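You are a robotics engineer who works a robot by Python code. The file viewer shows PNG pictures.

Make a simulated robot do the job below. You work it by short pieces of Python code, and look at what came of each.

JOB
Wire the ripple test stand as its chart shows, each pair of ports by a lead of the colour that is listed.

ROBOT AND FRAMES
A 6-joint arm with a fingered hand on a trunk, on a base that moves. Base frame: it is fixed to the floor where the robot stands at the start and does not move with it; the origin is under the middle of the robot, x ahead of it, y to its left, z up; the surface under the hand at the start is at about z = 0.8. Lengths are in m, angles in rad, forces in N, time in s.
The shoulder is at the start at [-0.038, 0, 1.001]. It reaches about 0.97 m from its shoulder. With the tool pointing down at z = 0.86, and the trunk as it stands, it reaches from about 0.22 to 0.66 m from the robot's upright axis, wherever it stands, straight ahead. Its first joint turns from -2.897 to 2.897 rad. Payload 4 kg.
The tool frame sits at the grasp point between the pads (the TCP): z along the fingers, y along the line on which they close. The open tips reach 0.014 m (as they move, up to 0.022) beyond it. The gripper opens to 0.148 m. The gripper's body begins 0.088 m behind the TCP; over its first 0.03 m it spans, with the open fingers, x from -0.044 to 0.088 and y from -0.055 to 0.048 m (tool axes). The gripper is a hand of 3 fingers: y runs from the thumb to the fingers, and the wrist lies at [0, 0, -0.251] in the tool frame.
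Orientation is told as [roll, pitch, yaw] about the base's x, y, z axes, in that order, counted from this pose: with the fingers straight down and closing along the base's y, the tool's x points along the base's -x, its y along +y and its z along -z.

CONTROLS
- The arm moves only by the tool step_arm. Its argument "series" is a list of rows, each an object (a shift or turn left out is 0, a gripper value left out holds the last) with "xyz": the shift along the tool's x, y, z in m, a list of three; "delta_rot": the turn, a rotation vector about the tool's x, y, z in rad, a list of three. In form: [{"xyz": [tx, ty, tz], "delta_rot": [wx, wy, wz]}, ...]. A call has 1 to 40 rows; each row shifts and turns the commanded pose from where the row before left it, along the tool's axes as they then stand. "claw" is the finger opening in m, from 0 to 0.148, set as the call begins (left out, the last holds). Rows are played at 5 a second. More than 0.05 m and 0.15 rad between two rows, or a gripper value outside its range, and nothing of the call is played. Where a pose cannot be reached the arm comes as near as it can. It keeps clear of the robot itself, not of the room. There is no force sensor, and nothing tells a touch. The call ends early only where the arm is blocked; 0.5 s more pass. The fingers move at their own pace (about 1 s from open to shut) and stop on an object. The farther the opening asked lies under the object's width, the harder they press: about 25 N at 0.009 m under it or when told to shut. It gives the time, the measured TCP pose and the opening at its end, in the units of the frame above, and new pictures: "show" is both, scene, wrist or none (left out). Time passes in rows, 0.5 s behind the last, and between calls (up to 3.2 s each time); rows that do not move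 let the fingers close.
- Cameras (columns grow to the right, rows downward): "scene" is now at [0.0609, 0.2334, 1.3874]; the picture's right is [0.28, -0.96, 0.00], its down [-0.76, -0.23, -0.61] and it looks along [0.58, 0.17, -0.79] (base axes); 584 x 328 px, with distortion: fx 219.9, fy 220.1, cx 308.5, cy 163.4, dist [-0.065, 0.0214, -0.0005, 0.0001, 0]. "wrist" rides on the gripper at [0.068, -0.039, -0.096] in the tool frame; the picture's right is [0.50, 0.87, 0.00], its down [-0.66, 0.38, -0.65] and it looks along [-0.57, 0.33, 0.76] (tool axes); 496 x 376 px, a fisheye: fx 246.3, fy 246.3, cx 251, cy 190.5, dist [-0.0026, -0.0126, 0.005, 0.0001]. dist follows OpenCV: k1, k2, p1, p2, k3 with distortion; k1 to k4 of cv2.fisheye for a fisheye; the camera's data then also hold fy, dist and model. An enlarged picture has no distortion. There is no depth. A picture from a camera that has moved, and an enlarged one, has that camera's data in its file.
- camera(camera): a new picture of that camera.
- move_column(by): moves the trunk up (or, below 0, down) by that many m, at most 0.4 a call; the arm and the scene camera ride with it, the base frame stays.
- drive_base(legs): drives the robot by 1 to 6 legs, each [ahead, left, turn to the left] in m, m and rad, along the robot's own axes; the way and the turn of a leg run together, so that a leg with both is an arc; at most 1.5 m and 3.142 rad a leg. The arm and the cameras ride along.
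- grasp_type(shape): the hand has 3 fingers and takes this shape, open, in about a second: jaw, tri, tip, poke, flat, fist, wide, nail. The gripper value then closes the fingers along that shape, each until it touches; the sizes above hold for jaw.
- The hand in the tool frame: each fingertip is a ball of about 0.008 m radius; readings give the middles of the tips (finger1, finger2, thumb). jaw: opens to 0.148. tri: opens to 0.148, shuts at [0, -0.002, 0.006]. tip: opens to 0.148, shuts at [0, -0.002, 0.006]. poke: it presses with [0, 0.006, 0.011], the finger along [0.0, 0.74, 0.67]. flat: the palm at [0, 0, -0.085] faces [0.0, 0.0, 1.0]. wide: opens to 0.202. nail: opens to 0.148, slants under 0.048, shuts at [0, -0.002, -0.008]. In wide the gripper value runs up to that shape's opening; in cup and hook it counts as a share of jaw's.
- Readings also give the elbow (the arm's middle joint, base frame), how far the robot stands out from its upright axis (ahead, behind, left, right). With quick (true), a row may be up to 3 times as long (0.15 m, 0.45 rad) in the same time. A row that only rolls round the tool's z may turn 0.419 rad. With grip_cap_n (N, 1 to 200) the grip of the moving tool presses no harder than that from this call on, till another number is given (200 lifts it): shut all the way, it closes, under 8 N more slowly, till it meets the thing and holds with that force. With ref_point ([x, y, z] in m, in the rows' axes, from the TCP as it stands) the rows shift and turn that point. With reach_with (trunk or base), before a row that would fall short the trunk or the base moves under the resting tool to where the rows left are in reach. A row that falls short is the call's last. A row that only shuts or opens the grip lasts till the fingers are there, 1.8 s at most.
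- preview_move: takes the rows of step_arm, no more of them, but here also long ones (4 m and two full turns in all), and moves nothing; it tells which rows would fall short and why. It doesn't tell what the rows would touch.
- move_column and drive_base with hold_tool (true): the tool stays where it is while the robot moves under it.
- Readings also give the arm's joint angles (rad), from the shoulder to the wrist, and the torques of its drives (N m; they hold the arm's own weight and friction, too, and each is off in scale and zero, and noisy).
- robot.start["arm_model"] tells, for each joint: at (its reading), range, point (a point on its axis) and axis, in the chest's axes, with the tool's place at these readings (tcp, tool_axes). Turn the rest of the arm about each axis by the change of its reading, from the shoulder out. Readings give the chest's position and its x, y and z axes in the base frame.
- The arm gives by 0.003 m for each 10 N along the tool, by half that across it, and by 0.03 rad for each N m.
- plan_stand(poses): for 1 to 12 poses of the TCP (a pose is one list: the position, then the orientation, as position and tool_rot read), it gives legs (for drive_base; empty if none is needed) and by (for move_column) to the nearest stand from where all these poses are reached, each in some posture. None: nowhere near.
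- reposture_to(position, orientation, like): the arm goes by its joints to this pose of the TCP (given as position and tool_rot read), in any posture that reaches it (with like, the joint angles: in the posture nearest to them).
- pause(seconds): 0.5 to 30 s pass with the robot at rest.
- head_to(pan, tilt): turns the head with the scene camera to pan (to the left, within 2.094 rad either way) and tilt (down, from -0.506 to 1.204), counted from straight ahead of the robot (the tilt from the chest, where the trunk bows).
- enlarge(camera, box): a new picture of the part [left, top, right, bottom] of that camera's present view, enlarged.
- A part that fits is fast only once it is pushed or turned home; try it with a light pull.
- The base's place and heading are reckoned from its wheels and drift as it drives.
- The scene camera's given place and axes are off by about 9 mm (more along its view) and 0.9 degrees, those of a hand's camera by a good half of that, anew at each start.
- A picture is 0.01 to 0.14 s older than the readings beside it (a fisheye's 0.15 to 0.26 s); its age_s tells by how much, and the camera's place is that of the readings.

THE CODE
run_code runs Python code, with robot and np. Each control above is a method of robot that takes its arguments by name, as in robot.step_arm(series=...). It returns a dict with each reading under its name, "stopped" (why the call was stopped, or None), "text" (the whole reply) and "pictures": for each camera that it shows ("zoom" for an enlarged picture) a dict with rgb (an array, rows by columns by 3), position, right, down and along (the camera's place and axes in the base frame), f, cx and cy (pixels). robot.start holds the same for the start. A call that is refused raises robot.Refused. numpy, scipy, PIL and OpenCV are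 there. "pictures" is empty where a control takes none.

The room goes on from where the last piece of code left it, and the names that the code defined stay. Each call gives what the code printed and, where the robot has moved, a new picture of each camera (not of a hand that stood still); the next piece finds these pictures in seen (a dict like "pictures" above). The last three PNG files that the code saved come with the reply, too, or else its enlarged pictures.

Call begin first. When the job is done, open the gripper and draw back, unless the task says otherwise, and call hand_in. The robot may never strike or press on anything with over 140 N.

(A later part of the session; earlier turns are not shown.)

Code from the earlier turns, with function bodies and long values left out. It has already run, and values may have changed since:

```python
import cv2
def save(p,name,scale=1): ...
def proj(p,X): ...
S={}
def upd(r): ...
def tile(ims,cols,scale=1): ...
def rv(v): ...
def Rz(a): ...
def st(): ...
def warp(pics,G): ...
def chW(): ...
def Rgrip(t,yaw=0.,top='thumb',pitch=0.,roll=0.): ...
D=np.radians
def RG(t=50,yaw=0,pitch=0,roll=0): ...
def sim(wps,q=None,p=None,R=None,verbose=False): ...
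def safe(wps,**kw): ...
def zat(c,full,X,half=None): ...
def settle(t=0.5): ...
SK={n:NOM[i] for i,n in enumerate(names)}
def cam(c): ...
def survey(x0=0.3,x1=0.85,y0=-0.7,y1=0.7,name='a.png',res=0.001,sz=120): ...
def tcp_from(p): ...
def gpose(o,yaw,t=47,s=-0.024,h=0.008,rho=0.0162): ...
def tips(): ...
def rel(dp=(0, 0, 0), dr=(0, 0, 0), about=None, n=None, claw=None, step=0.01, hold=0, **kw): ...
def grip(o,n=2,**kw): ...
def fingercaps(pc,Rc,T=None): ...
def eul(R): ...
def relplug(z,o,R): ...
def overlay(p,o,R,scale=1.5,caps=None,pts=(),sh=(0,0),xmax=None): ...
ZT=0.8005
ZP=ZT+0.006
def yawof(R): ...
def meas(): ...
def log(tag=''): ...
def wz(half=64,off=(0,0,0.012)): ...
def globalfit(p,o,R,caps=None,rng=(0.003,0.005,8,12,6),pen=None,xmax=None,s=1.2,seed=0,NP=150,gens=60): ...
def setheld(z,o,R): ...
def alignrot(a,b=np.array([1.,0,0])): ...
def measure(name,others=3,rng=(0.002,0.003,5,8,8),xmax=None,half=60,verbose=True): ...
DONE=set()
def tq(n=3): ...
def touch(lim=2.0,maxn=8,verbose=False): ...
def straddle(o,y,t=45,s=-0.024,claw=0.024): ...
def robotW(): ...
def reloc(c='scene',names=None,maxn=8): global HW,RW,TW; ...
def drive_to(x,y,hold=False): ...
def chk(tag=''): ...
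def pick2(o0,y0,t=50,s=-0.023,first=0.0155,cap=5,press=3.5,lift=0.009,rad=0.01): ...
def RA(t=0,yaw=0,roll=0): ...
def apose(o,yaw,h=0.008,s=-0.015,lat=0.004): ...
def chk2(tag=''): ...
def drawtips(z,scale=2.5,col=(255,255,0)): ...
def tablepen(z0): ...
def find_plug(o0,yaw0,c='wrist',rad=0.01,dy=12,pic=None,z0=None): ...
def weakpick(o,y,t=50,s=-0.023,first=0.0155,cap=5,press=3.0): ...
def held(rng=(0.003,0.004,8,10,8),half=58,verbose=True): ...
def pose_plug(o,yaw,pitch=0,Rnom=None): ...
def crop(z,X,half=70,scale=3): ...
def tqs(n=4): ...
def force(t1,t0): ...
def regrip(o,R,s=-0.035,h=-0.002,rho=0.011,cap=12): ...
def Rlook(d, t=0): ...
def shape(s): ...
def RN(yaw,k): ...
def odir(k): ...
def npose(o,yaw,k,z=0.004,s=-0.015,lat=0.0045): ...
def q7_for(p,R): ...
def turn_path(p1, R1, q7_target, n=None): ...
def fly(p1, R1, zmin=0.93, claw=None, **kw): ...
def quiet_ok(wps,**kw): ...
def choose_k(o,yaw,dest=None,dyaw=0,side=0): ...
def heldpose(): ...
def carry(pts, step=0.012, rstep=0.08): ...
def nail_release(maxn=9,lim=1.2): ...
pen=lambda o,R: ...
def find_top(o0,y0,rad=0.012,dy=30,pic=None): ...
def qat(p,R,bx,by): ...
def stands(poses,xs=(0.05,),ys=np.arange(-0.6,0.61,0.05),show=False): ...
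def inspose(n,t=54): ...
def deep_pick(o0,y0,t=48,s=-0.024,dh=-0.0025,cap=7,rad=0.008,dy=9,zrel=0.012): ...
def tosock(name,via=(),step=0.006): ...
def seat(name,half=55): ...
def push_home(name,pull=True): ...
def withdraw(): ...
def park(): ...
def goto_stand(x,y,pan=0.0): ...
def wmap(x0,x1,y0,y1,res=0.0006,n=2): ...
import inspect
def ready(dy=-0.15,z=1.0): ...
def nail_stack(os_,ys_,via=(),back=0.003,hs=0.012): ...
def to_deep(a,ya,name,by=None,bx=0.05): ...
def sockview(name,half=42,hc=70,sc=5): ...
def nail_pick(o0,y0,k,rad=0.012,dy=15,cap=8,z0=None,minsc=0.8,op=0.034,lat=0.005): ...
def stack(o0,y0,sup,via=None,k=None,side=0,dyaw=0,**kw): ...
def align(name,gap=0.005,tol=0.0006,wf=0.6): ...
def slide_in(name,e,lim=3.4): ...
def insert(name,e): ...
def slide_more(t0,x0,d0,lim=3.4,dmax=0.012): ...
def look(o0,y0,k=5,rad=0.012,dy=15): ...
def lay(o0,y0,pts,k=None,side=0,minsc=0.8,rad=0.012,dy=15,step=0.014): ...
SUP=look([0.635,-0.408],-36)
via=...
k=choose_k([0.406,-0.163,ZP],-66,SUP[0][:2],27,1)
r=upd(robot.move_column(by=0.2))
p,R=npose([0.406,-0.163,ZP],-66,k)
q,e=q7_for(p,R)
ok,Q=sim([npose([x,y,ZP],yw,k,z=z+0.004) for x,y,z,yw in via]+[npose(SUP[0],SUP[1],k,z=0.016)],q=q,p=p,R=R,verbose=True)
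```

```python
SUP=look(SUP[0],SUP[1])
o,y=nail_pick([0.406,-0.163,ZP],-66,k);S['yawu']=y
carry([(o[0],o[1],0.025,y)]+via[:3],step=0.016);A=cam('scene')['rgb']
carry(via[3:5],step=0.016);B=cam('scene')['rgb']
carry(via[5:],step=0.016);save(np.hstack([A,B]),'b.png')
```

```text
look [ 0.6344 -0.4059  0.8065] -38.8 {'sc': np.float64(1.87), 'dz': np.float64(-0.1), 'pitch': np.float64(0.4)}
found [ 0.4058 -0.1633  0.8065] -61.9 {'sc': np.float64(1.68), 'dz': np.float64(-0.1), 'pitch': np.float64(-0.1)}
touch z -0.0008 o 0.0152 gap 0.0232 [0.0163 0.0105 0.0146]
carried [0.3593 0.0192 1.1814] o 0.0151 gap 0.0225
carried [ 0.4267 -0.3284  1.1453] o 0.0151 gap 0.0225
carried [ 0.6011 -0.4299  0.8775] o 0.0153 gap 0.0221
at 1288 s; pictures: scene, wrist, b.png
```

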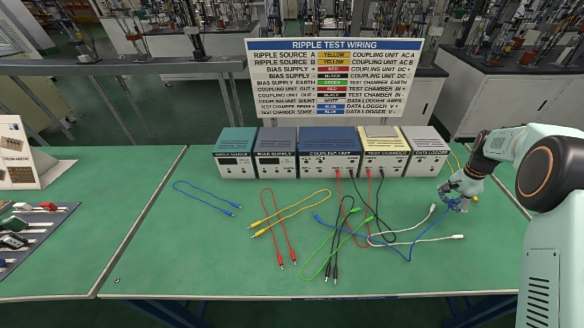

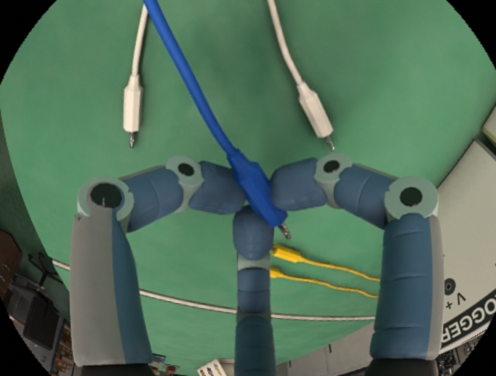

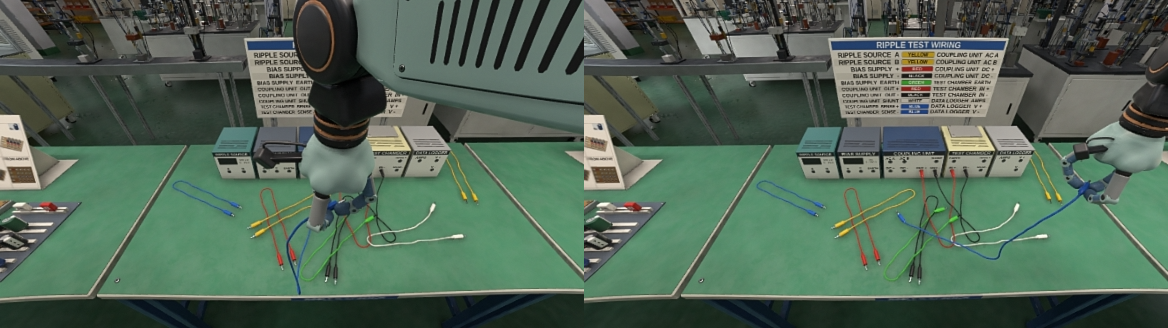

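```python
a,ya=nail_stack(SUP[0],SUP[1])
print([np.round(x,2).tolist() for x in stands([gpose(a,ya,48,h=0.015),inspose('VM')])[:5]])
```

```text
carried [ 0.6316 -0.4023  0.8265] o 0.0153 gap 0.0221
stack at [ 0.6325 -0.4049  0.8177] -38.9 target [ 0.632  -0.404   0.8065]
top [ 0.6321 -0.3944  0.813 ] [ -8.2  12.9 -45.6] sc 1.23
[[0.22, 0.05, -0.2], [0.03, 0.05, -0.6], [0.03, 0.05, -0.55], [0.01, 0.05, -0.15], [-0.09, 0.05, -0.25]]
at 1302 s; pictures: scene, wrist, a.png
```

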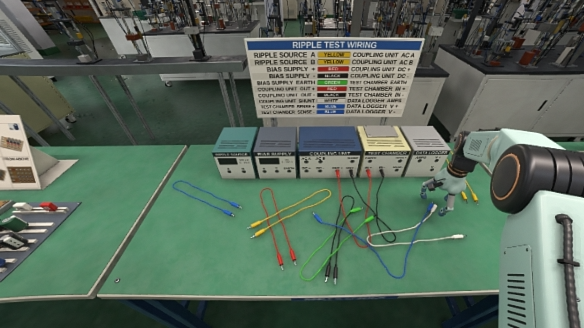

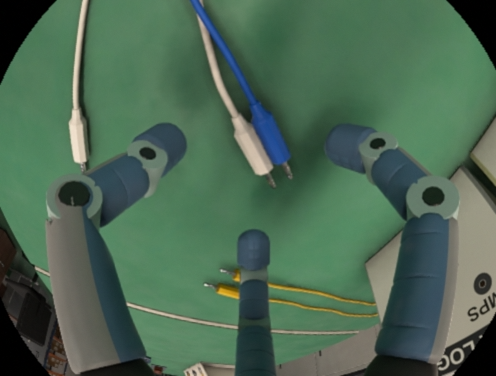

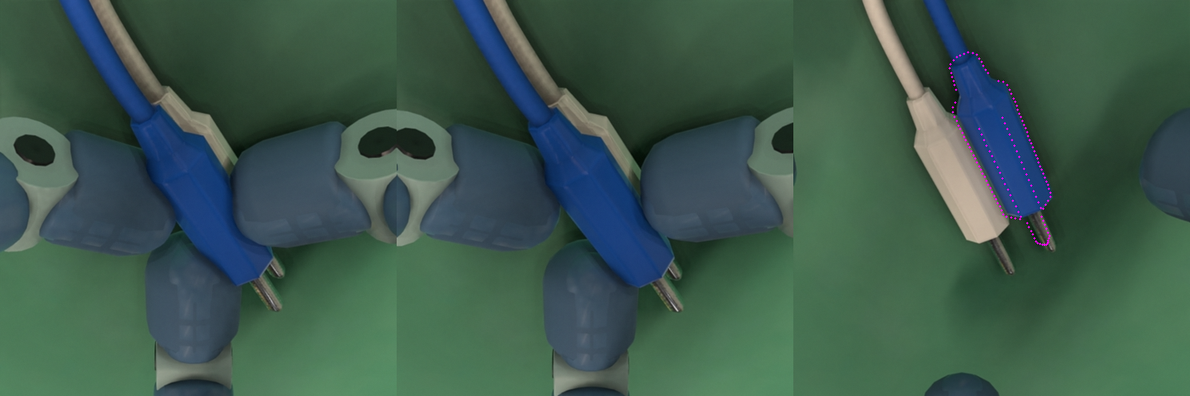

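```python
ob,yb,inf=find_plug([0.634,-0.392],-45,rad=0.008,dy=12);print(ob,yb,inf);A=S['ov']
def topdrag(o,y,moves,k=5,s=-0.015,lat=0.0,lim=1.3):
    R=RN(y,k);T=tips();tt=T[np.argmax(T@odir(k)[0])];Rp=Rz(D(y))
    P=o+Rp@np.array([s,lat,0]);P[2]=ZT+0.020+0.012
    p=P-R@tt;safe([(p,R)],step=0.01);settle()
    pc,Rc=meas();d=p-pc;rel([d[0],d[1],-0.007],step=0.003);settle();rel([0,0,-0.001])
    d=touch(lim,maxn=9);pc,Rc=meas();print('touch',d,np.round(pc+Rc@tt-[0,0,ZT],4))
    for m in moves: rel(Rp@np.array(m),step=0.003)
    settle();S['pre']=cam('wrist')['rgb'];rel([0,0,0.035],step=0.01);settle()
topdrag(ob,yb,[(0.02,0.004,0),(0.02,0.012,0)],lat=-0.001)
save(A,'a.png',0.6)
```

```text
[ 0.6358 -0.3983  0.8065] -42.89448833785991 {'sc': np.float64(1.6), 'dz': np.float64(-0.8), 'pitch': np.float64(0.6)}
touch 2.0 [ 0.6235 -0.3889  0.0197]
at 1314 s; pictures: scene, wrist, a.png
```

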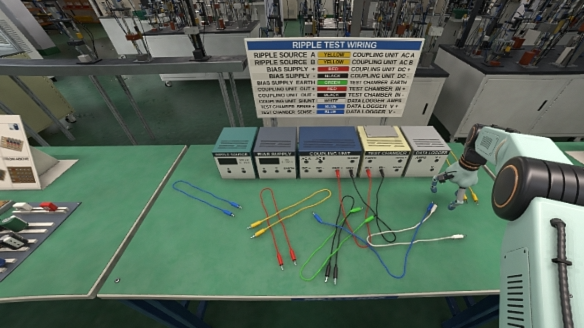

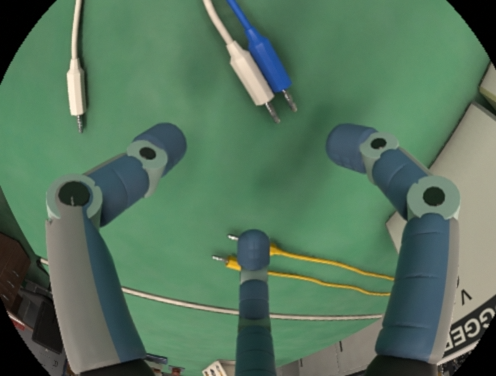

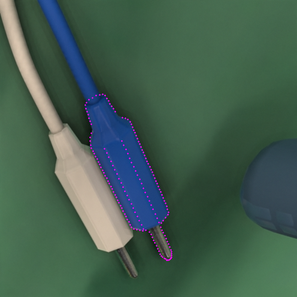

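```python
def tipsweep(o,y,pts,k=5,tilt=12,h=0.0095,lift=0.04):
    # one fingertip along pts (s,lat) in the frame of (o,yaw), the other two tips raised by the tilt
    Rp=Rz(D(y));eo,sd=odir(k);R=rv(Rp[:,0]*D(-tilt*sd))@RN(y,k);T=tips();tt=T[np.argmax(T@eo)]
    def P(s,l,z): 
        X=np.array(o,float)+Rp@np.array([s,l,0]);X[2]=ZT+z;return X-R@tt
    safe([(P(*pts[0],0.045),R),(P(*pts[0],h+0.008),R)],step=0.012);settle()
    pc,Rc=meas();off=(P(*pts[0],h+0.008)+R@tt)-(pc+Rc@tt);print('off',np.round(off*1000,1),'tips h',np.round((pc+T@Rc.T)[:,2]-ZT,3))
    safe([(P(s,l,h)+off,R) for s,l in pts],step=0.003);settle();S['pre']=cam('wrist')['rgb'];rel([0,0,lift],step=0.01);settle()
ob,yb,inf=find_plug(ob,yb,rad=0.012,dy=12);print(ob,yb,inf)
tipsweep(ob,yb,[(0.032,-0.007),(0.016,-0.007),(0.010,-0.005),(0.008,0.008),(0.004,-0.004),(-0.008,-0.005),(-0.011,0.0),(-0.011,0.016),(-0.011,0.012)])
save(S['pre'],'a.png')
```

```text
[ 0.6373 -0.3992  0.8065] -43.5618096364486 {'sc': np.float64(1.69), 'dz': np.float64(-0.5), 'pitch': np.float64(0.1)}
off [-1.1  0.5 -0.5] tips h [0.018 0.032 0.033]
at 1326 s; pictures: scene, wrist, a.png
```

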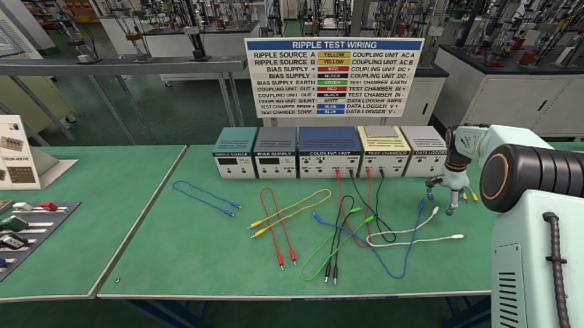

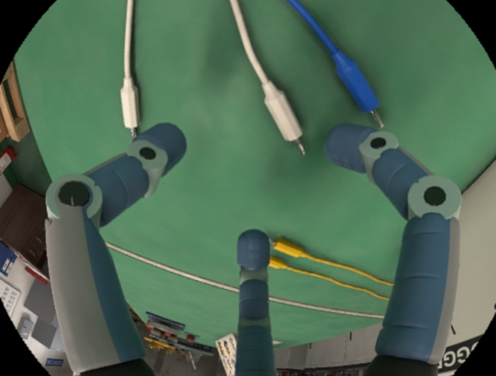

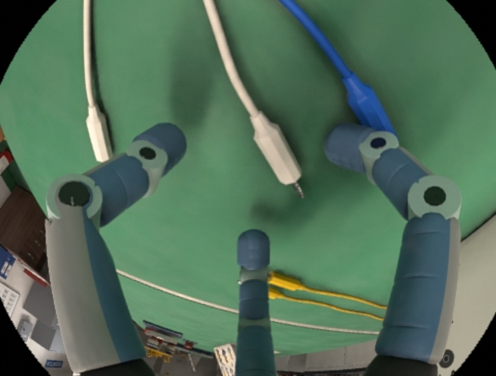

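```python
def nail_stack(os_,ys_,via=(),back=0.003,hs=0.012,lat=0.0):
    Rs=Rz(D(ys_));tg=os_-back*Rs[:,0]+lat*Rs[:,1]
    carry(list(via)+[(tg[0],tg[1],hs+0.009,ys_)],step=0.008)
    for i in range(2):
        o,y=heldpose();d=tg-o;d[2]=(ZP+hs+0.0045-o[2]) if i==0 else 0
        if i==0 or np.hypot(d[0],d[1])>0.0006: rel(d,step=0.003);settle()
    touch(0.9,maxn=8);o,y=heldpose();print('stack at',o,round(y,1),'target',tg);B=wz(80,(0,0,0.0))
    grip(0.021,3,grip_cap_n=200);settle();grip(0.025,3);settle();C=wz(80,(0,0,0.0));grip(0.03,3);settle();C2=wz(80,(0,0,0.0))
    rel([0,0,0.035],step=0.005);grip(0.075);settle();S.pop('yawu',None)
    a,R,sc=find_top(o,y)
    save(tile([B,C,C2,S['ov']],4),'a.png',0.7)
    return a,yawof(R)
rel([-0.05,0.03,0.05],step=0.02);rw=robotW();fly([rw[0]+0.42,rw[1]-0.2,1.18],RN(-40,5),claw=0.075);upd(robot.move_column(by=-0.2));settle();print(chW()[0])
SUP=look([0.632,-0.412],-45,rad=0.015);ob,yb=look([0.662,-0.375],-45,rad=0.025,dy=21);save(S['ov'],'a.png',0.6)
```

```text
[ 0.0122 -0.1409  0.882 ]
look [ 0.6214 -0.4121  0.8065] -44.6 {'sc': np.float64(1.81), 'dz': np.float64(0.0), 'pitch': np.float64(0.1)}
look [ 0.6557 -0.3726  0.8065] -31.2 {'sc': np.float64(1.61), 'dz': np.float64(-0.3), 'pitch': np.float64(-0.1)}
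at 1339 s; pictures: scene, wrist, a.png
```

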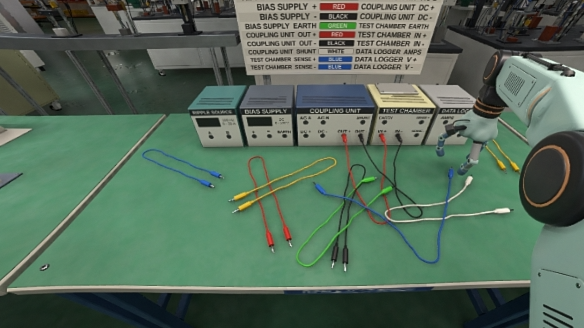

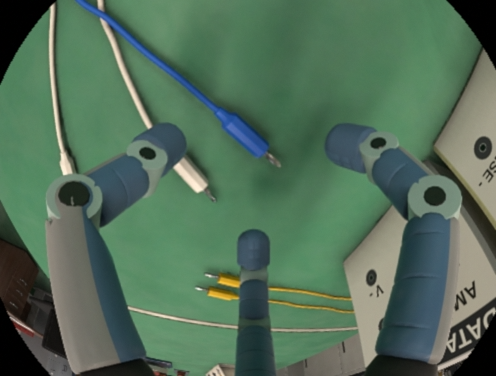

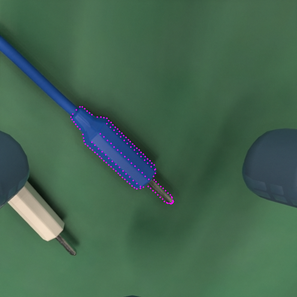

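```python
for yw in (-10,-20,-30,-40):
    for n in ('VM','SM'):
        print(yw,n,[np.round(x,2).tolist() for x in stands([gpose(SUP[0],yw,48,h=0.015),inspose(n)],xs=(0.05,-0.03),ys=np.arange(-0.75,0.3,0.05))[:4]])
```

```text
-10 VM [[1.38, 0.05, -0.05], [1.32, 0.05, -0.1], [1.09, 0.05, -0.15], [0.94, -0.03, -0.75]]
-10 SM [[1.75, 0.05, 0.05], [1.54, 0.05, 0.0], [1.38, 0.05, 0.1], [1.35, -0.03, -0.05]]
-20 VM [[0.98, 0.05, -0.05], [0.83, 0.05, 0.0], [0.79, -0.03, -0.75], [0.77, 0.05, -0.1]]
-20 SM [[1.39, 0.05, 0.05], [1.38, 0.05, 0.1], [1.19, 0.05, 0.0], [1.06, -0.03, 0.0]]
-30 VM [[0.72, -0.03, -0.75], [0.64, 0.05, 0.0], [0.53, -0.03, -0.7], [0.42, 0.05, -0.05]]
-30 SM [[1.07, 0.05, 0.1], [0.86, 0.05, 0.05], [0.66, -0.03, 0.05], [0.64, 0.05, 0.0]]
-40 VM [[0.77, -0.03, -0.75], [0.48, -0.03, -0.7], [0.32, -0.03, -0.65], [0.22, -0.03, -0.6]]
-40 SM [[0.66, -0.03, 0.05], [0.62, 0.05, 0.1], [0.43, -0.03, -0.3], [0.39, 0.05, 0.05]]
at 1339 s; pictures: none, as the robot has not moved
```

```python
def cord_at(X0,a0,rad=0.012,da=25,pic=None,L=0.012,zc=0.002):
    X0=np.array([X0[0],X0[1],ZT+zc])
    if pic is None: w=cam('wrist');pic=zat('wrist',w,X0,max(45,246*(0.025+rad)/np.linalg.norm(X0-w['position'])))
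    res=0.00025;g=np.arange(-0.03,0.03,res);best=None
    for a in a0+np.arange(-da,da+1,2.0):
        Ra=Rz(D(a));G=X0+np.arange(-L,L,0.0005)[:,None,None]*Ra[:,0]+g[None,:,None]*Ra[:,1]
        im=warp([pic],G).astype(float);bg=np.median(im.reshape(-1,3),0)
        ch=im/(im.sum(2,keepdims=True)+20);bch=bg/(bg.sum()+20)
        m=np.clip(np.linalg.norm(ch-bch,axis=2)/0.10,0,1).mean(0)
        ker=np.r_[-np.ones(7)/14,np.zeros(2),np.ones(15)/15,np.zeros(2),-np.ones(7)/14];sc=np.convolve(m,ker,'same');sc[np.abs(g)>rad]=-1
        i=sc.argmax()
        if best is None or sc[i]>best[0]: best=(sc[i],X0+g[i]*Ra[:,1],a)
    sc,X,a=best;im=pic['rgb'].copy();Ra=Rz(D(a))
    for s in np.linspace(-L,L,9): cv2.circle(im,tuple(np.round(proj(pic,X+s*Ra[:,0])[0]).astype(int).tolist()),2,(255,0,255),-1)
    S['ovc']=im;print('cord',X,round(a,1),'sc %.2f'%sc);return X,a
p,R=npose([0.60,-0.36,ZP],-31,5,z=0.06);safe([(p,R)],step=0.02);settle()
im=wmap(0.48,0.70,-0.48,-0.26,res=0.0004);X,ac=cord_at([0.56,-0.345],-55)
save(np.hstack([im[:496],S['ovc']]),'a.png')
```

```text
cord [ 0.5613 -0.3442  0.8025] -60.0 sc 0.79
at 1341 s; pictures: scene, wrist, a.png
```

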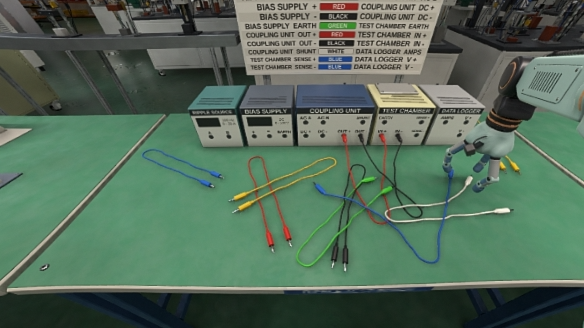

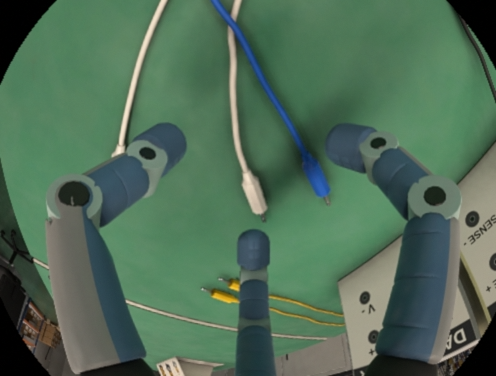

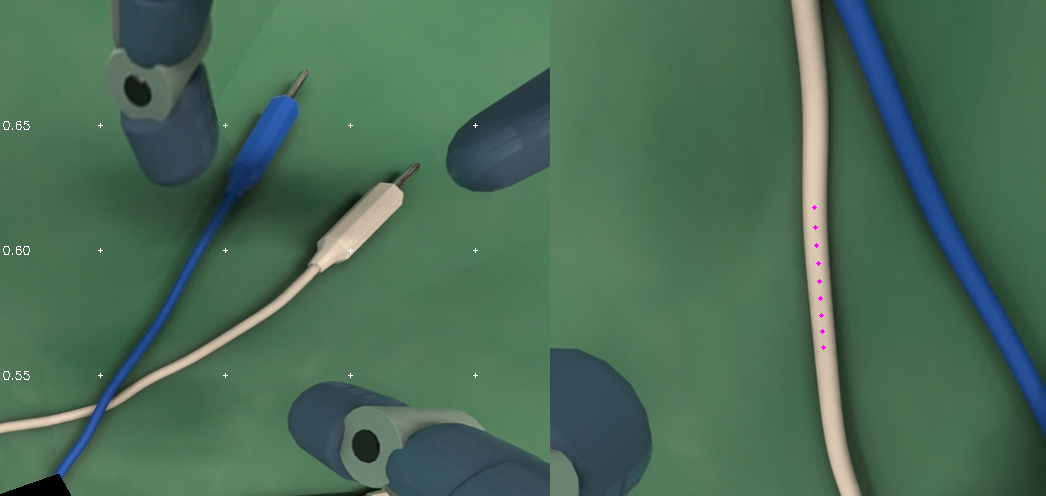

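```python
def find_prop(o0,y0,rad=0.008,dy=15,pic=None,hz=0.003):
    o,y,inf=find_plug(o0,y0,z0=ZP+hz,rad=rad,dy=dy,pic=pic);z=S['z'];caps=fingercaps(*tcp_from(z))
    pen=lambda o,R:((o[:,2]-ZP-0.0004)/0.0008)**2*0.05+(np.maximum(-(-R[:,2,0]),0)/0.03)**2*0.03
    a,R,sc=globalfit(z,o-[0,0,hz*0.7],Rz(D(y))@rv([0,D(6),0]),caps,rng=(0.003,0.004,6,9,22),pen=pen,NP=120,gens=50)
    a,R,sc=globalfit(z,a,R,caps,rng=(0.001,0.002,2,4,6),pen=pen,NP=50,gens=30)
    S['ov']=overlay(z,a,R,1,caps);print('prop',a,np.round(eul(R),1),'sc %.2f'%sc,'axis h at grip %.1f'%(1000*((a-0.024*R[:,0])[2]-ZT)))
    return a,R,sc
def nail_prop(X,yaw,via=(),s=-0.025,hs=0.0045):
    tg=X-s*Rz(D(yaw))[:,0];carry(list(via)+[(tg[0],tg[1],hs+0.009,yaw)],step=0.008)
    for i in range(3):
        o,y=heldpose();d=tg-o;d[2]=(ZP+hs+(0.003 if i==0 else 0)-o[2])
        if i<2 or np.linalg.norm(d)>0.0007: rel(d,step=0.002);settle()
    o,y=heldpose();print('release at',o,round(y,1));B=wz(80,(0,0,0.0))
    grip(0.021,3,grip_cap_n=200);settle();C=wz(80,(0,0,0.0));rel([0,0,0.002]);grip(0.028,3);rel([0,0,0.04],step=0.005);grip(0.075);settle();S.pop('yawu',None)
    a,R,sc=find_prop(o,y,dy=24);save(tile([B,C,S['ov']],3),'a.png')
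    return a,yawof(R)
o,y=nail_pick(ob,yb,5);S['yawu']=y
a,ya=nail_prop(X,-25,via=[(o[0],o[1],0.02,y),(0.58,-0.37,0.02,-25)])
```

```text
found [ 0.6531 -0.3723  0.8065] -31.4 {'sc': np.float64(1.52), 'dz': np.float64(-0.7), 'pitch': np.float64(0.4)}
touch z -0.0016 o 0.0142 gap 0.0218 [0.014  0.0117 0.0146]
carried [ 0.5814 -0.3548  0.8211] o 0.0142 gap 0.0218
release at [ 0.585  -0.3552  0.8106] -24.9
prop [ 0.5937 -0.3613  0.8069] [ 27.5   6.3 -38.9] sc 1.63 axis h at grip 9.0
at 1374 s; pictures: scene, wrist, a.png
```

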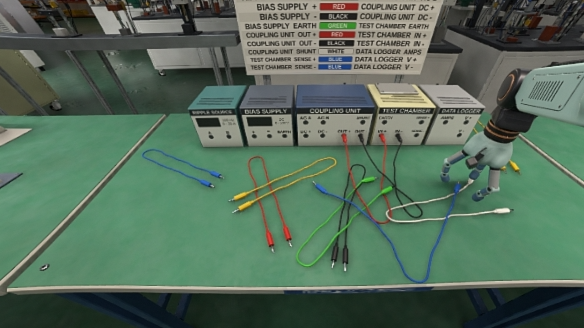

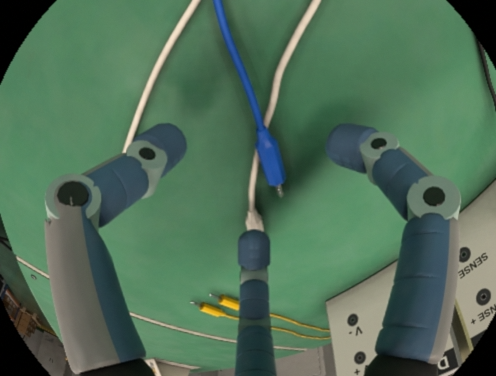

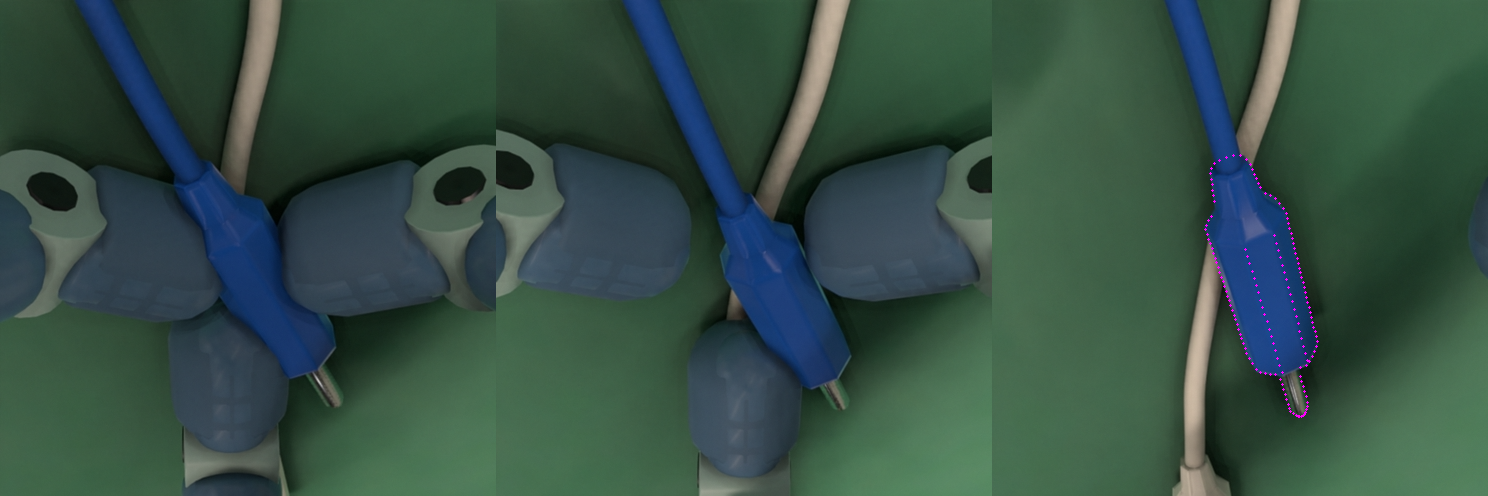

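```python
for n in ('VM','SM'):
    print(n,[np.round(x,2).tolist() for x in stands([gpose(a,ya,44,h=0.008),inspose(n)],xs=(0.05,0.0,-0.05),ys=np.arange(-0.8,0.3,0.05))[:6]])
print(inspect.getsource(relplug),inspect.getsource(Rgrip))
```

```text
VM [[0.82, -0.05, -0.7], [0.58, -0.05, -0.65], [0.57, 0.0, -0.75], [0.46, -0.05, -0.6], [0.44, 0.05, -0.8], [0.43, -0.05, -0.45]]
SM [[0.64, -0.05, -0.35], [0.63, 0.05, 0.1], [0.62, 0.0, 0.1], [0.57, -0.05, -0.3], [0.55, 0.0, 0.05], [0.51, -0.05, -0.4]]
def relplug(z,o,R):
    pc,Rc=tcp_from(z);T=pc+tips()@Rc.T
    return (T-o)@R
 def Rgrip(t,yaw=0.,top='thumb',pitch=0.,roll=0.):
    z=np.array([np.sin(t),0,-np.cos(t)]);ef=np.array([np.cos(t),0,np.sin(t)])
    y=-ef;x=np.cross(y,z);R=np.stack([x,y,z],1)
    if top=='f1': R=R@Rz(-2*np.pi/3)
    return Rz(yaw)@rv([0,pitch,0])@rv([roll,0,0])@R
at 1374 s; pictures: none, as the robot has not moved
```

```python
rel([-0.04,0,0.07],step=0.02);shape('jaw');rw=robotW()
fly([rw[0]+0.5,rw[1]+0.1,0.98],RG(22,-10),zmin=0.95,claw=0.06)
upd(robot.head_to(pan=-1.9,tilt=0.9));settle();s=cam('scene');im=s['rgb'].copy()
for c in [(-0.05+0.33*np.cos(t),-0.7+0.33*np.sin(t),0) for t in np.linspace(0,6.28,30)]:
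    cv2.circle(im,tuple(np.round(proj(s,np.array(c))[0]).astype(int).tolist()),2,(255,0,255),-1)
save(im,'a.png',1.5)
```

```text
at 1384 s; pictures: scene, wrist, a.png
```

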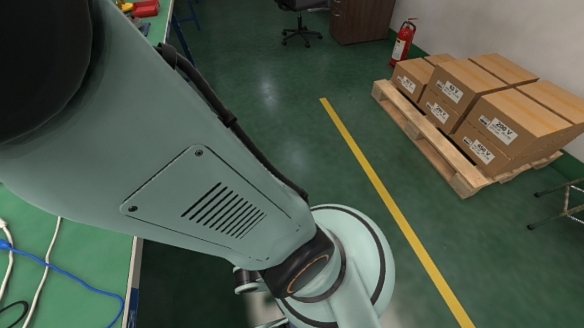

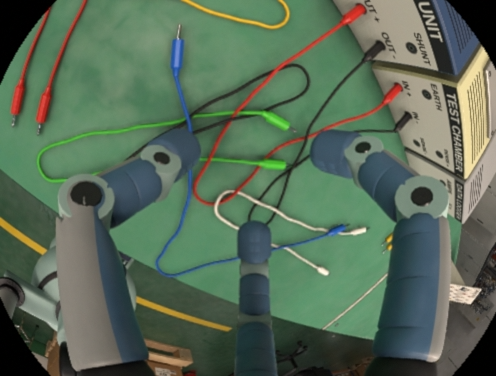

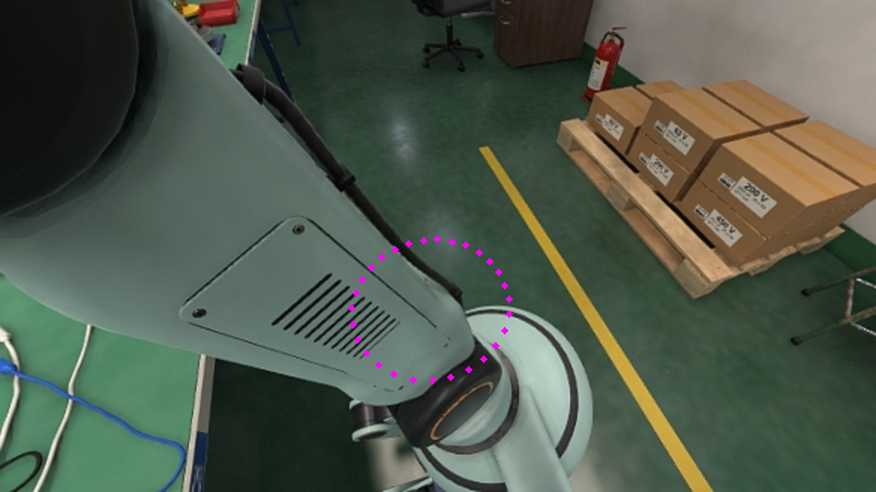

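```python
def prop_pick(o0,y0,t=45,s=-0.024,cap=7,press=2.5):
    shape('jaw')
    p,R=gpose(o0,y0,t=t,h=0.045);p=p-0.015*Rz(D(y0))[:,0]
    fly(p,R,zmin=0.9,claw=0.06,grip_cap_n=200)
    o,Rp,sc=find_prop(o0,y0,rad=0.008,dy=9);ims=[S['ov']];y=yawof(Rp)
    if sc<0.7: raise RuntimeError('plug not found')
    straddle(o,y,t,s);d=touch(press);log('around');ims.append(wz(58))
    grip(0.0155,5,grip_cap_n=5);settle(0.5);grip(0.0,5,grip_cap_n=cap);settle(1.5);log('closed');ims.append(wz(58))
    setheld(cam('wrist'),o,Rp)
    rel([0,0,0.014],step=0.003);settle(1);o,R,sc=held(rng=(0.004,0.005,10,14,22));ims.append(S['ov'])
    save(tile(ims,4),'a.png',0.8);return sc
upd(robot.head_to(pan=0.2,tilt=0.7));drive_to(-0.05,-0.7);settle();reloc('scene')
prop_pick(a,ya)
```

```text
robot [-0.0537 -0.6993 -0.0095] [0.555, 0.312, 0.339, 0.26]
reloc ['AMP', 'SP', 'VM', 'SH', 'ACB', 'BE', 'BP', 'A'] d mm [  2.6 -12.    0. ] yaw -0.0077 rms 0.20 robot [-0.0514 -0.6938 -0.0018]
prop [ 0.5918 -0.3607  0.8068] [-18.3   7.2 -39.3] sc 1.62 axis h at grip 9.3
around z 0.8205 tiph [0.0279 0.0092 0.0102] rho [0.0169 0.0175 0.0169] tz [0.0058 0.0069 0.0056] o 0.019 tq [-19.35, -5.07] 0.28 tilt 45.1
closed z 0.8190 tiph [0.0239 0.0092 0.0099] rho [0.0118 0.0158 0.0133] tz [0.0041 0.0058 0.0054] o 0.0152 tq [-21.63, -6.23] -0.14 tilt 45.1
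held [ 0.5923 -0.3645  0.82  ] [-18.3   5.8 -39.9] sc 1.38 side s,y,h [-26.9 -10.7  -3.9 -26.9  12.8   4.8] top [-15.4  -3.9  15.2] o 0.0149
at 1409 s; pictures: scene, wrist, a.png
```

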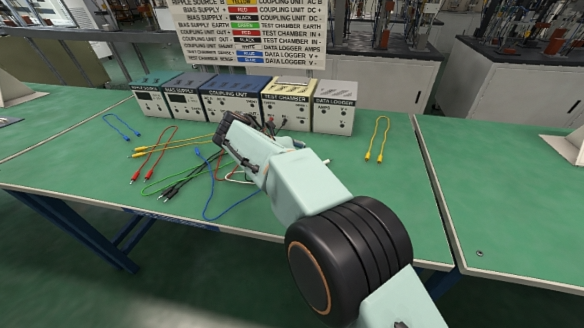

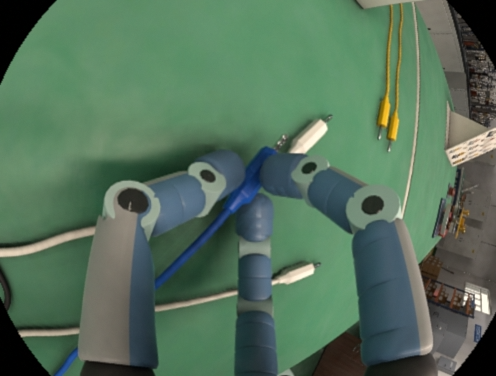

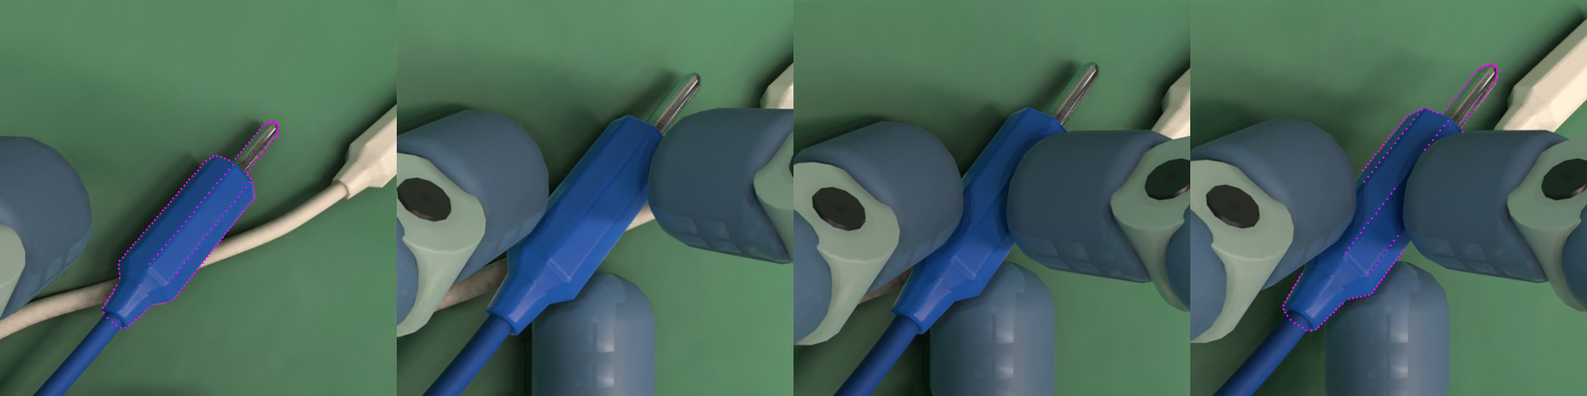

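```python
ims=[]
for i in range(3):
    rel([0,0,0.007],step=0.003);settle(2);o,R,sc=held();ims.append(S['ov'])
save(tile(ims,3),'a.png',0.8)
```

```text
held [ 0.5933 -0.3633  0.8282] [-17.9   5.4 -40.6] sc 1.36 side s,y,h [-26.7 -10.8  -4.2 -27.   12.8   4.3] top [-15.2  -3.8  14.9] o 0.0149
held [ 0.5935 -0.3635  0.8345] [-18.3   4.7 -39.8] sc 1.60 side s,y,h [-27.2 -10.4  -3.4 -27.2  13.1   5.3] top [-15.4  -3.7  15.6] o 0.0149
held [ 0.592  -0.3638  0.8423] [-17.3   4.5 -40.4] sc 1.77 side s,y,h [-27.  -10.5  -3.7 -27.2  13.2   4.6] top [-15.2  -3.2  15.1] o 0.0147
at 1417 s; pictures: scene, wrist, a.png
```

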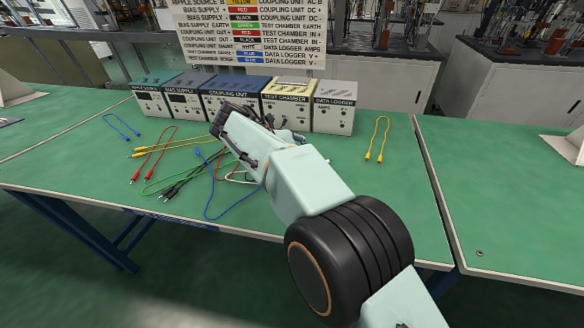

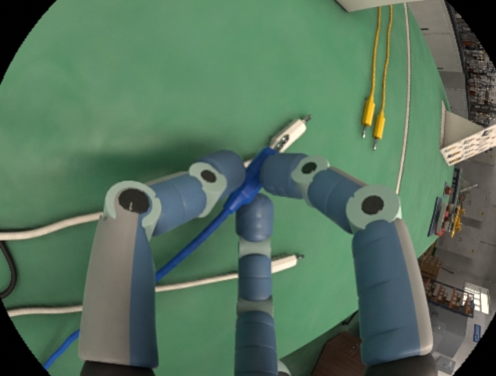

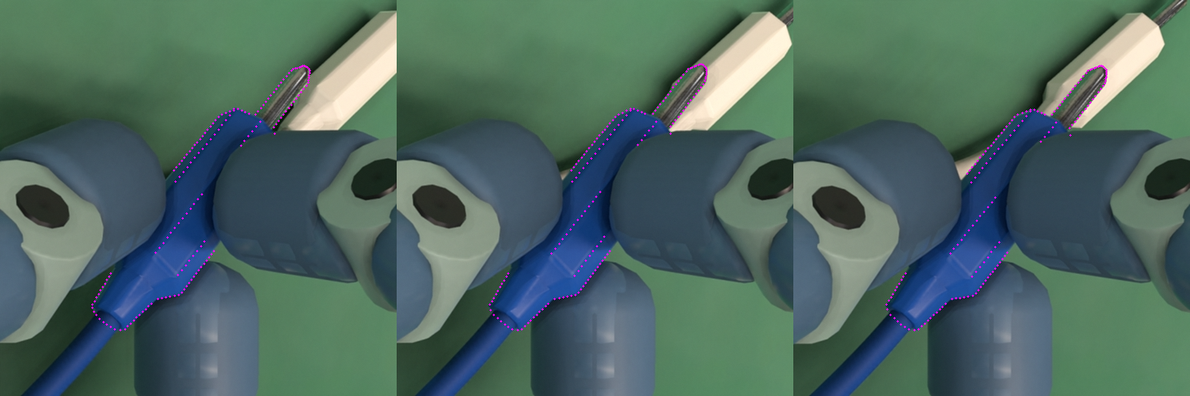

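```python
def align(name,gap=0.002,tol=0.00055,wf=0.8):
    rs=[];out=[]
    for i in range(9):
        e,R=measure(name,others=2 if i==0 else 1,verbose=False)
        c=S['z']['position'];r=np.linalg.norm(S['tip']-c);u=(S['tip']-c)/r
        pc,Rc=tcp_from(S['z']);T=pc+tips()@Rc.T;ey=np.cross([0,0,1],R[:,0]);ey/=np.linalg.norm(ey)
        um=S['op']-0.025*R[:,0]-c;um/=np.linalg.norm(um);df=((T[1:]-S['op'])@ey).mean()/max(0.4,-(um@ey))
        rs.append(r-wf*np.clip(df,-0.005,0.006));tip=c+u*np.mean(rs);e=tip-SK[name]
        us=SK[name]-c;us/=us[0];pe=(e-us*e[0])[1:]
        out.append('e%s p%s r%.0f df%.1f py%s'%(np.round(e*1000,1),np.round(pe*1000,1),r*1000,df*1000,np.round(eul(R)[1:])))
        ang=alignrot(R[:,0]);big=np.linalg.norm(ang)>D(3) and i<2
        if i>=3 and np.linalg.norm(pe)<tol and abs(e[0]+gap)<0.0012: break
        if i==8: break
        if i<2: rel(np.array([-0.006,0,0])-e if not big else [0,-e[1],-e[2]],ang if big else (0,0,0),about=tip,step=0.003)
        else:
            g=1.0 if np.linalg.norm(pe)>0.0018 else 0.7;dx=-gap-e[0];dx=dx if abs(dx)>0.0008 else 0
            rel(us*dx-g*np.r_[0,pe],step=0.002)
        settle()
    print(' | '.join(out[:1]+out[-2:]),len(out));S['us']=us;return e
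def slide_in(name,e,lim=3.4):
    t0=tqs(3);x0=meas()[0][0];S['ims']=[cv2.resize(sockview(name),(496,496))];d=e[0];us=S['us'];S['t0x0']=(t0,x0,e[0])
    a=-e[0]+0.0007
    for j,dp in enumerate((us*a*0.55,us*a*0.45,[0.0015,0,0],[0.002,0.0003,0.0003],[0.002,0,0],[0.0025,0,0],[0.0025,0,0],[0.002,0,0],[0.002,0,0])):
        rel(dp,step=0.0015);F=force(tqs(2),t0);d=e[0]+meas()[0][0]-x0
        print('%.1f'%(d*1000),np.round(F,1),end=' | ')
        if j==1: S['ims'].append(cv2.resize(sockview(name),(496,496)))
        if F[0]>(lim if d>0.003 else 2.2) or d>0.0115: break
    print(S['o']);return d
def insert(name,e):
    d=slide_in(name,e)
    if d>0.008: return push_home(name)
    save(tile(S['ims']+[cv2.resize(sockview(name),(496,496)),wz(60,(0,0,0.015))['rgb']],4),'a.png',0.8);print('NOT IN')
tosock('VM',via=[(0.66,-0.42,0.846,-25),(0.72,-0.45,0.846,-5)])
e=align('VM');save(np.hstack([sockview('VM'),cv2.resize(S['ov'],(700,700))]),'a.png',0.7)
```

```text
held [ 0.6601 -0.4202  0.8458] [-15.1  -1.1 -24.8] sc 1.61 side s,y,h [-27.4 -10.2  -2.4 -27.5  13.7   5.2] top [-15.2  -2.3  15.9] o 0.0146
held [ 0.7192 -0.4499  0.8474] [-11.6  -2.2  -6.4] sc 1.58 side s,y,h [-27.  -10.6  -2.5 -28.   13.4   4.3] top [-14.5  -1.2  14.8] o 0.0148
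held [ 0.7369 -0.4512  0.8481] [-11.2  -0.6  -0.7] sc 1.33 side s,y,h [-26.8 -10.7  -2.5 -28.2  13.4   4. ] top [-14.4  -0.9  14.6] o 0.0148
e[-12.5  -0.1   1.5] p[ -8.8 -11. ] r146 df3.0 py[-0. -0.] | e[-2.6  0.6  3.5] p[-1.4  0.6] r146 df3.9 py[-2. -1.] | e[-2.7  2.4  2.9] p[ 0.2 -0.1] r147 df5.3 py[-1.  0.] 7
at 1435 s; pictures: scene, wrist, a.png
```

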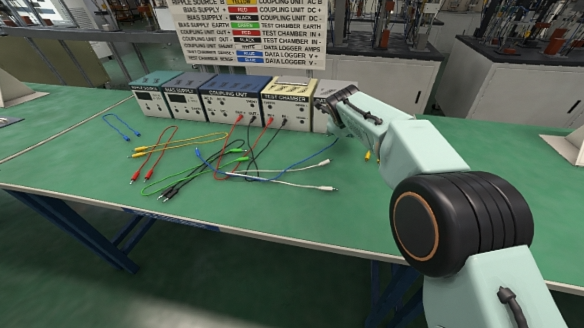

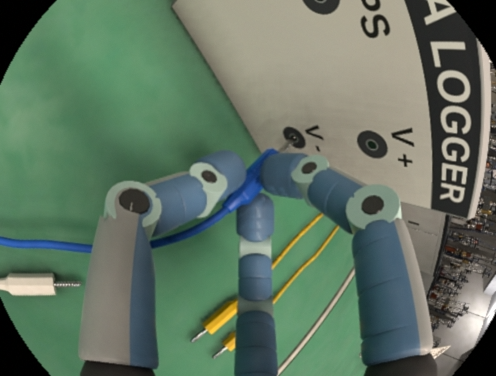

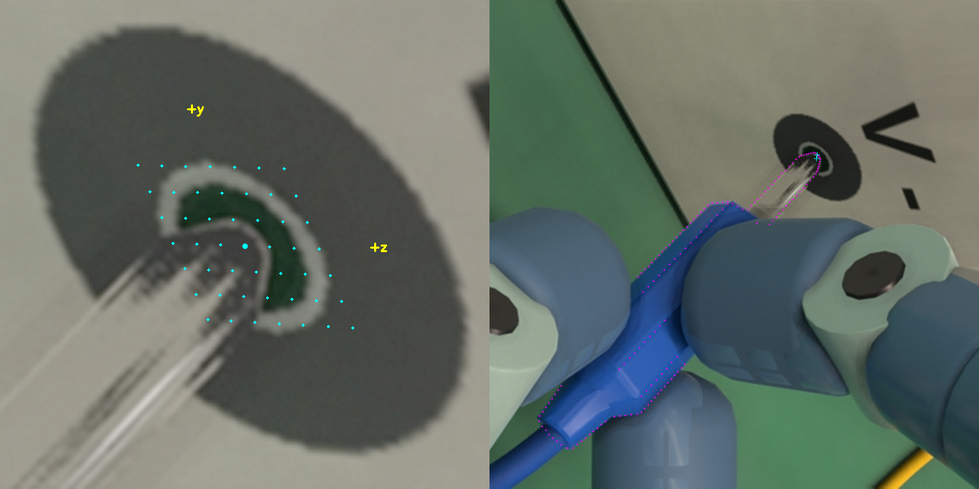

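```python
insert('VM',e);print(DONE)
```

```text
-0.4 [ 1.1  0.1 -0.3] | 0.2 [ 1.5  0.3 -1.3] | 2.4 [ 2.9  0.4 -1.5] | 0.0136
NOT IN
{'IP', 'IM', 'OP', 'OM'}
at 1442 s; pictures: scene, wrist, a.png
```

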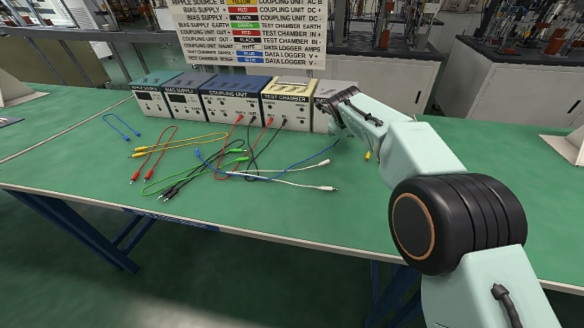

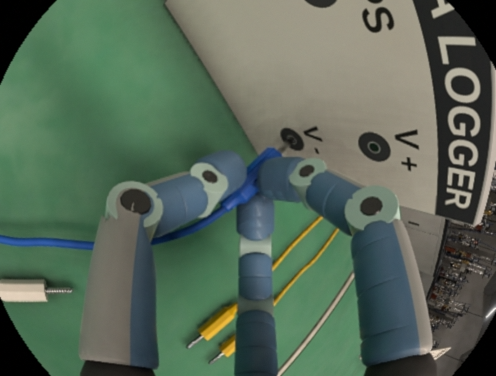

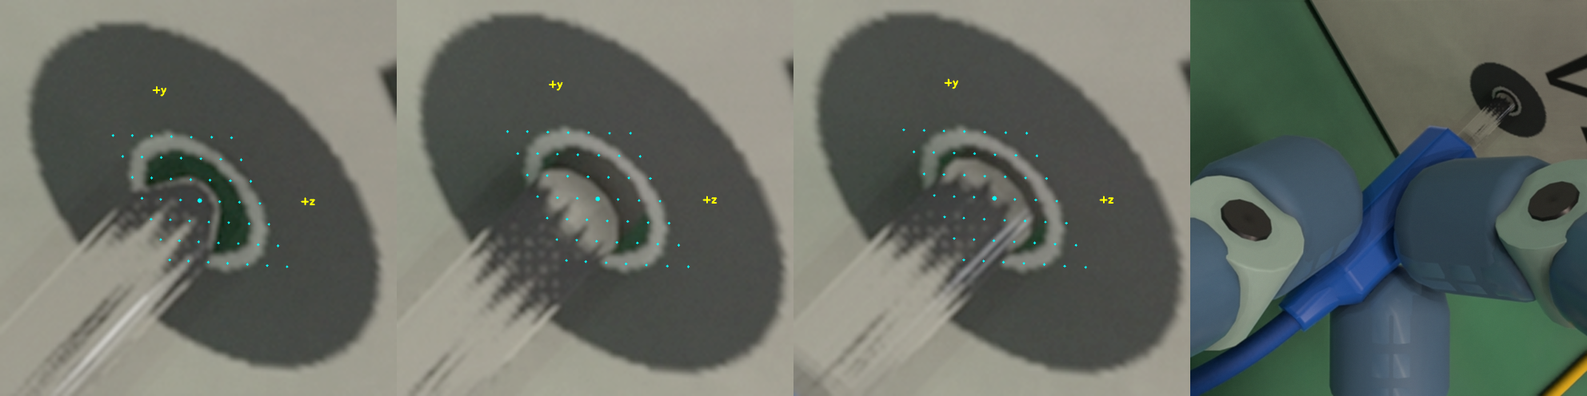

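```python
def slide_more(lim=4.2,dmax=0.0115,first=(0,0,0)):
    t0,x0,d0=S['t0x0'];c=np.array(first,float);tot=np.zeros(3)
    for i in range(9):
        rel(np.array([0.0018,0,0])+c,step=0.0015);F=force(tqs(2),t0);d=d0+meas()[0][0]-x0
        print('%.1f'%(d*1000),np.round(F,1),end=' | ')
        c=np.clip(-0.0003*np.sign(F)*np.maximum(np.abs(F)-0.5,0),-0.0005,0.0005);c[0]=0;c=np.clip(tot+c,-0.0015,0.0015)-tot;tot+=c
        if F[0]>lim or d>dmax: break
    print(S['o']);return d
d=slide_more(first=(0,0.0007,0.001));S['ims']=[wz(60,(0,0,0.015))['rgb']]
if d>0.008: push_home('VM')
else: save(S['ims'][0],'a.png')
```

```text
3.5 [ 0.7  0.2 -0.7] | 4.9 [ 3.2  0.4 -0.5] | 7.3 [ 2.4 -0.6 -0.6] | 6.9 [ 2.2 -0.4 -0.4] | 9.0 [ 2.9 -0.3 -1. ] | 11.5 [ 2.8 -0.7 -0.5] | 13.4 [ 5.1 -0.2 -0.9] | 0.0144
VM gap mm 5.4 lat [-0.1 -0.3] rpy [-0.8 -1.7  0.1] sc 1.66 disc True
regrip [-0.8 -0.8 -3.9] 0.0119 [0.0136 0.0113 0.0109] [[-21.0, 0.7, 13.2], [-33.7, -10.5, 1.0], [-35.2, 9.3, 0.1]]
push [(2.3, 8.0), (3.4, 8.6), (6.2, 5.6), (6.2, 6.1), (6.8, 8.9), (7.6, 14.1)]
pull [(6.4, 3.2), (6.2, 4.1), (6.0, 0.1), (5.2, -3.3)]
VM gap mm -0.1 lat [-0.1 -0.1] rpy [-1.4 -0.3 -0.2] sc 1.58 disc True
at 1484 s; pictures: scene, wrist, a.png
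```

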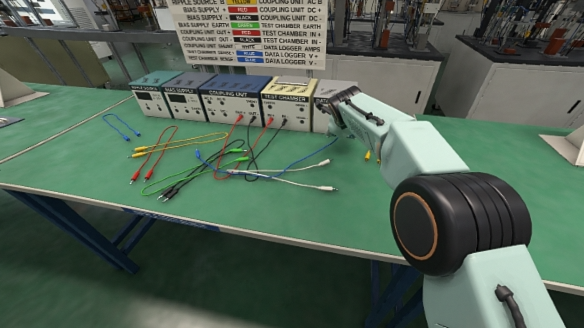

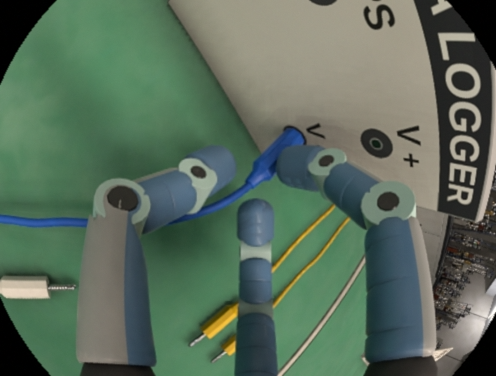

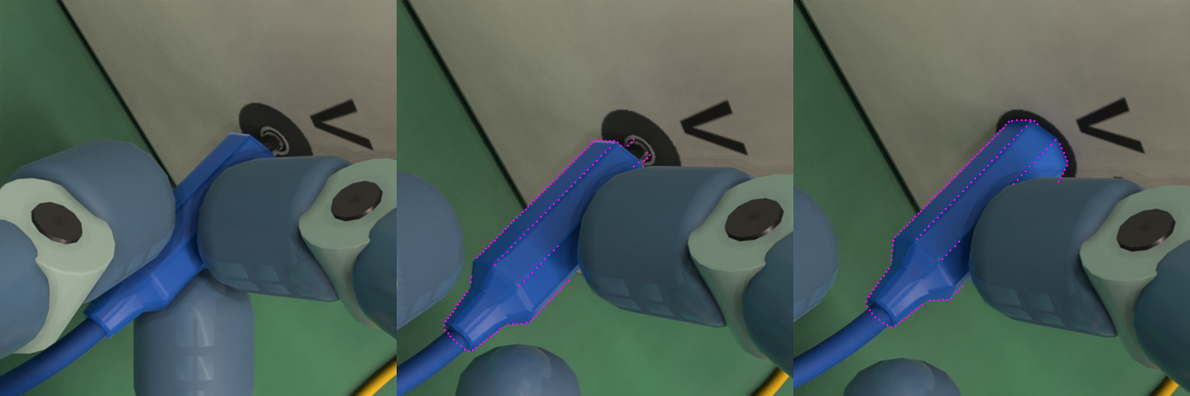

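```python
def slide_in(name,e):
    t0=tqs(3);x0=meas()[0][0];S['ims']=[cv2.resize(sockview(name),(496,496))];us=S['us'];S['t0x0']=(t0,x0,e[0])
    a=-e[0]+0.0001
    for j,dp in enumerate((us*a,[0.0012,0,0],[0.0012,0,0])):
        rel(dp,step=0.0015);F=force(tqs(2),t0);d=e[0]+meas()[0][0]-x0
        print('%.1f'%(d*1000),np.round(F,1),end=' | ')
        if j==1: S['ims'].append(cv2.resize(sockview(name),(496,496)))
        if F[0]>3.3: print('blocked');return d
    return slide_more(first=np.r_[0,np.clip(-0.0004*F[1:],-0.0007,0.0007)])
withdraw();ready();goto_stand(0.06,-0.14,0.0);park();survey(0.33,0.84,-0.62,0.35,res=0.0008)
```

```text
robot [ 0.0616 -0.1411 -0.0038] [0.429, 0.312, 0.34, 0.26]
reloc ['ACB', 'DCM', 'BE', 'TE', 'BP', 'A', 'SM', 'VP'] d mm [ 0.6 -3.9 -0. ] yaw -0.0056 rms 0.25 robot [ 0.0617 -0.1412  0.0018]
at 1502 s; pictures: scene, wrist, a.png
```

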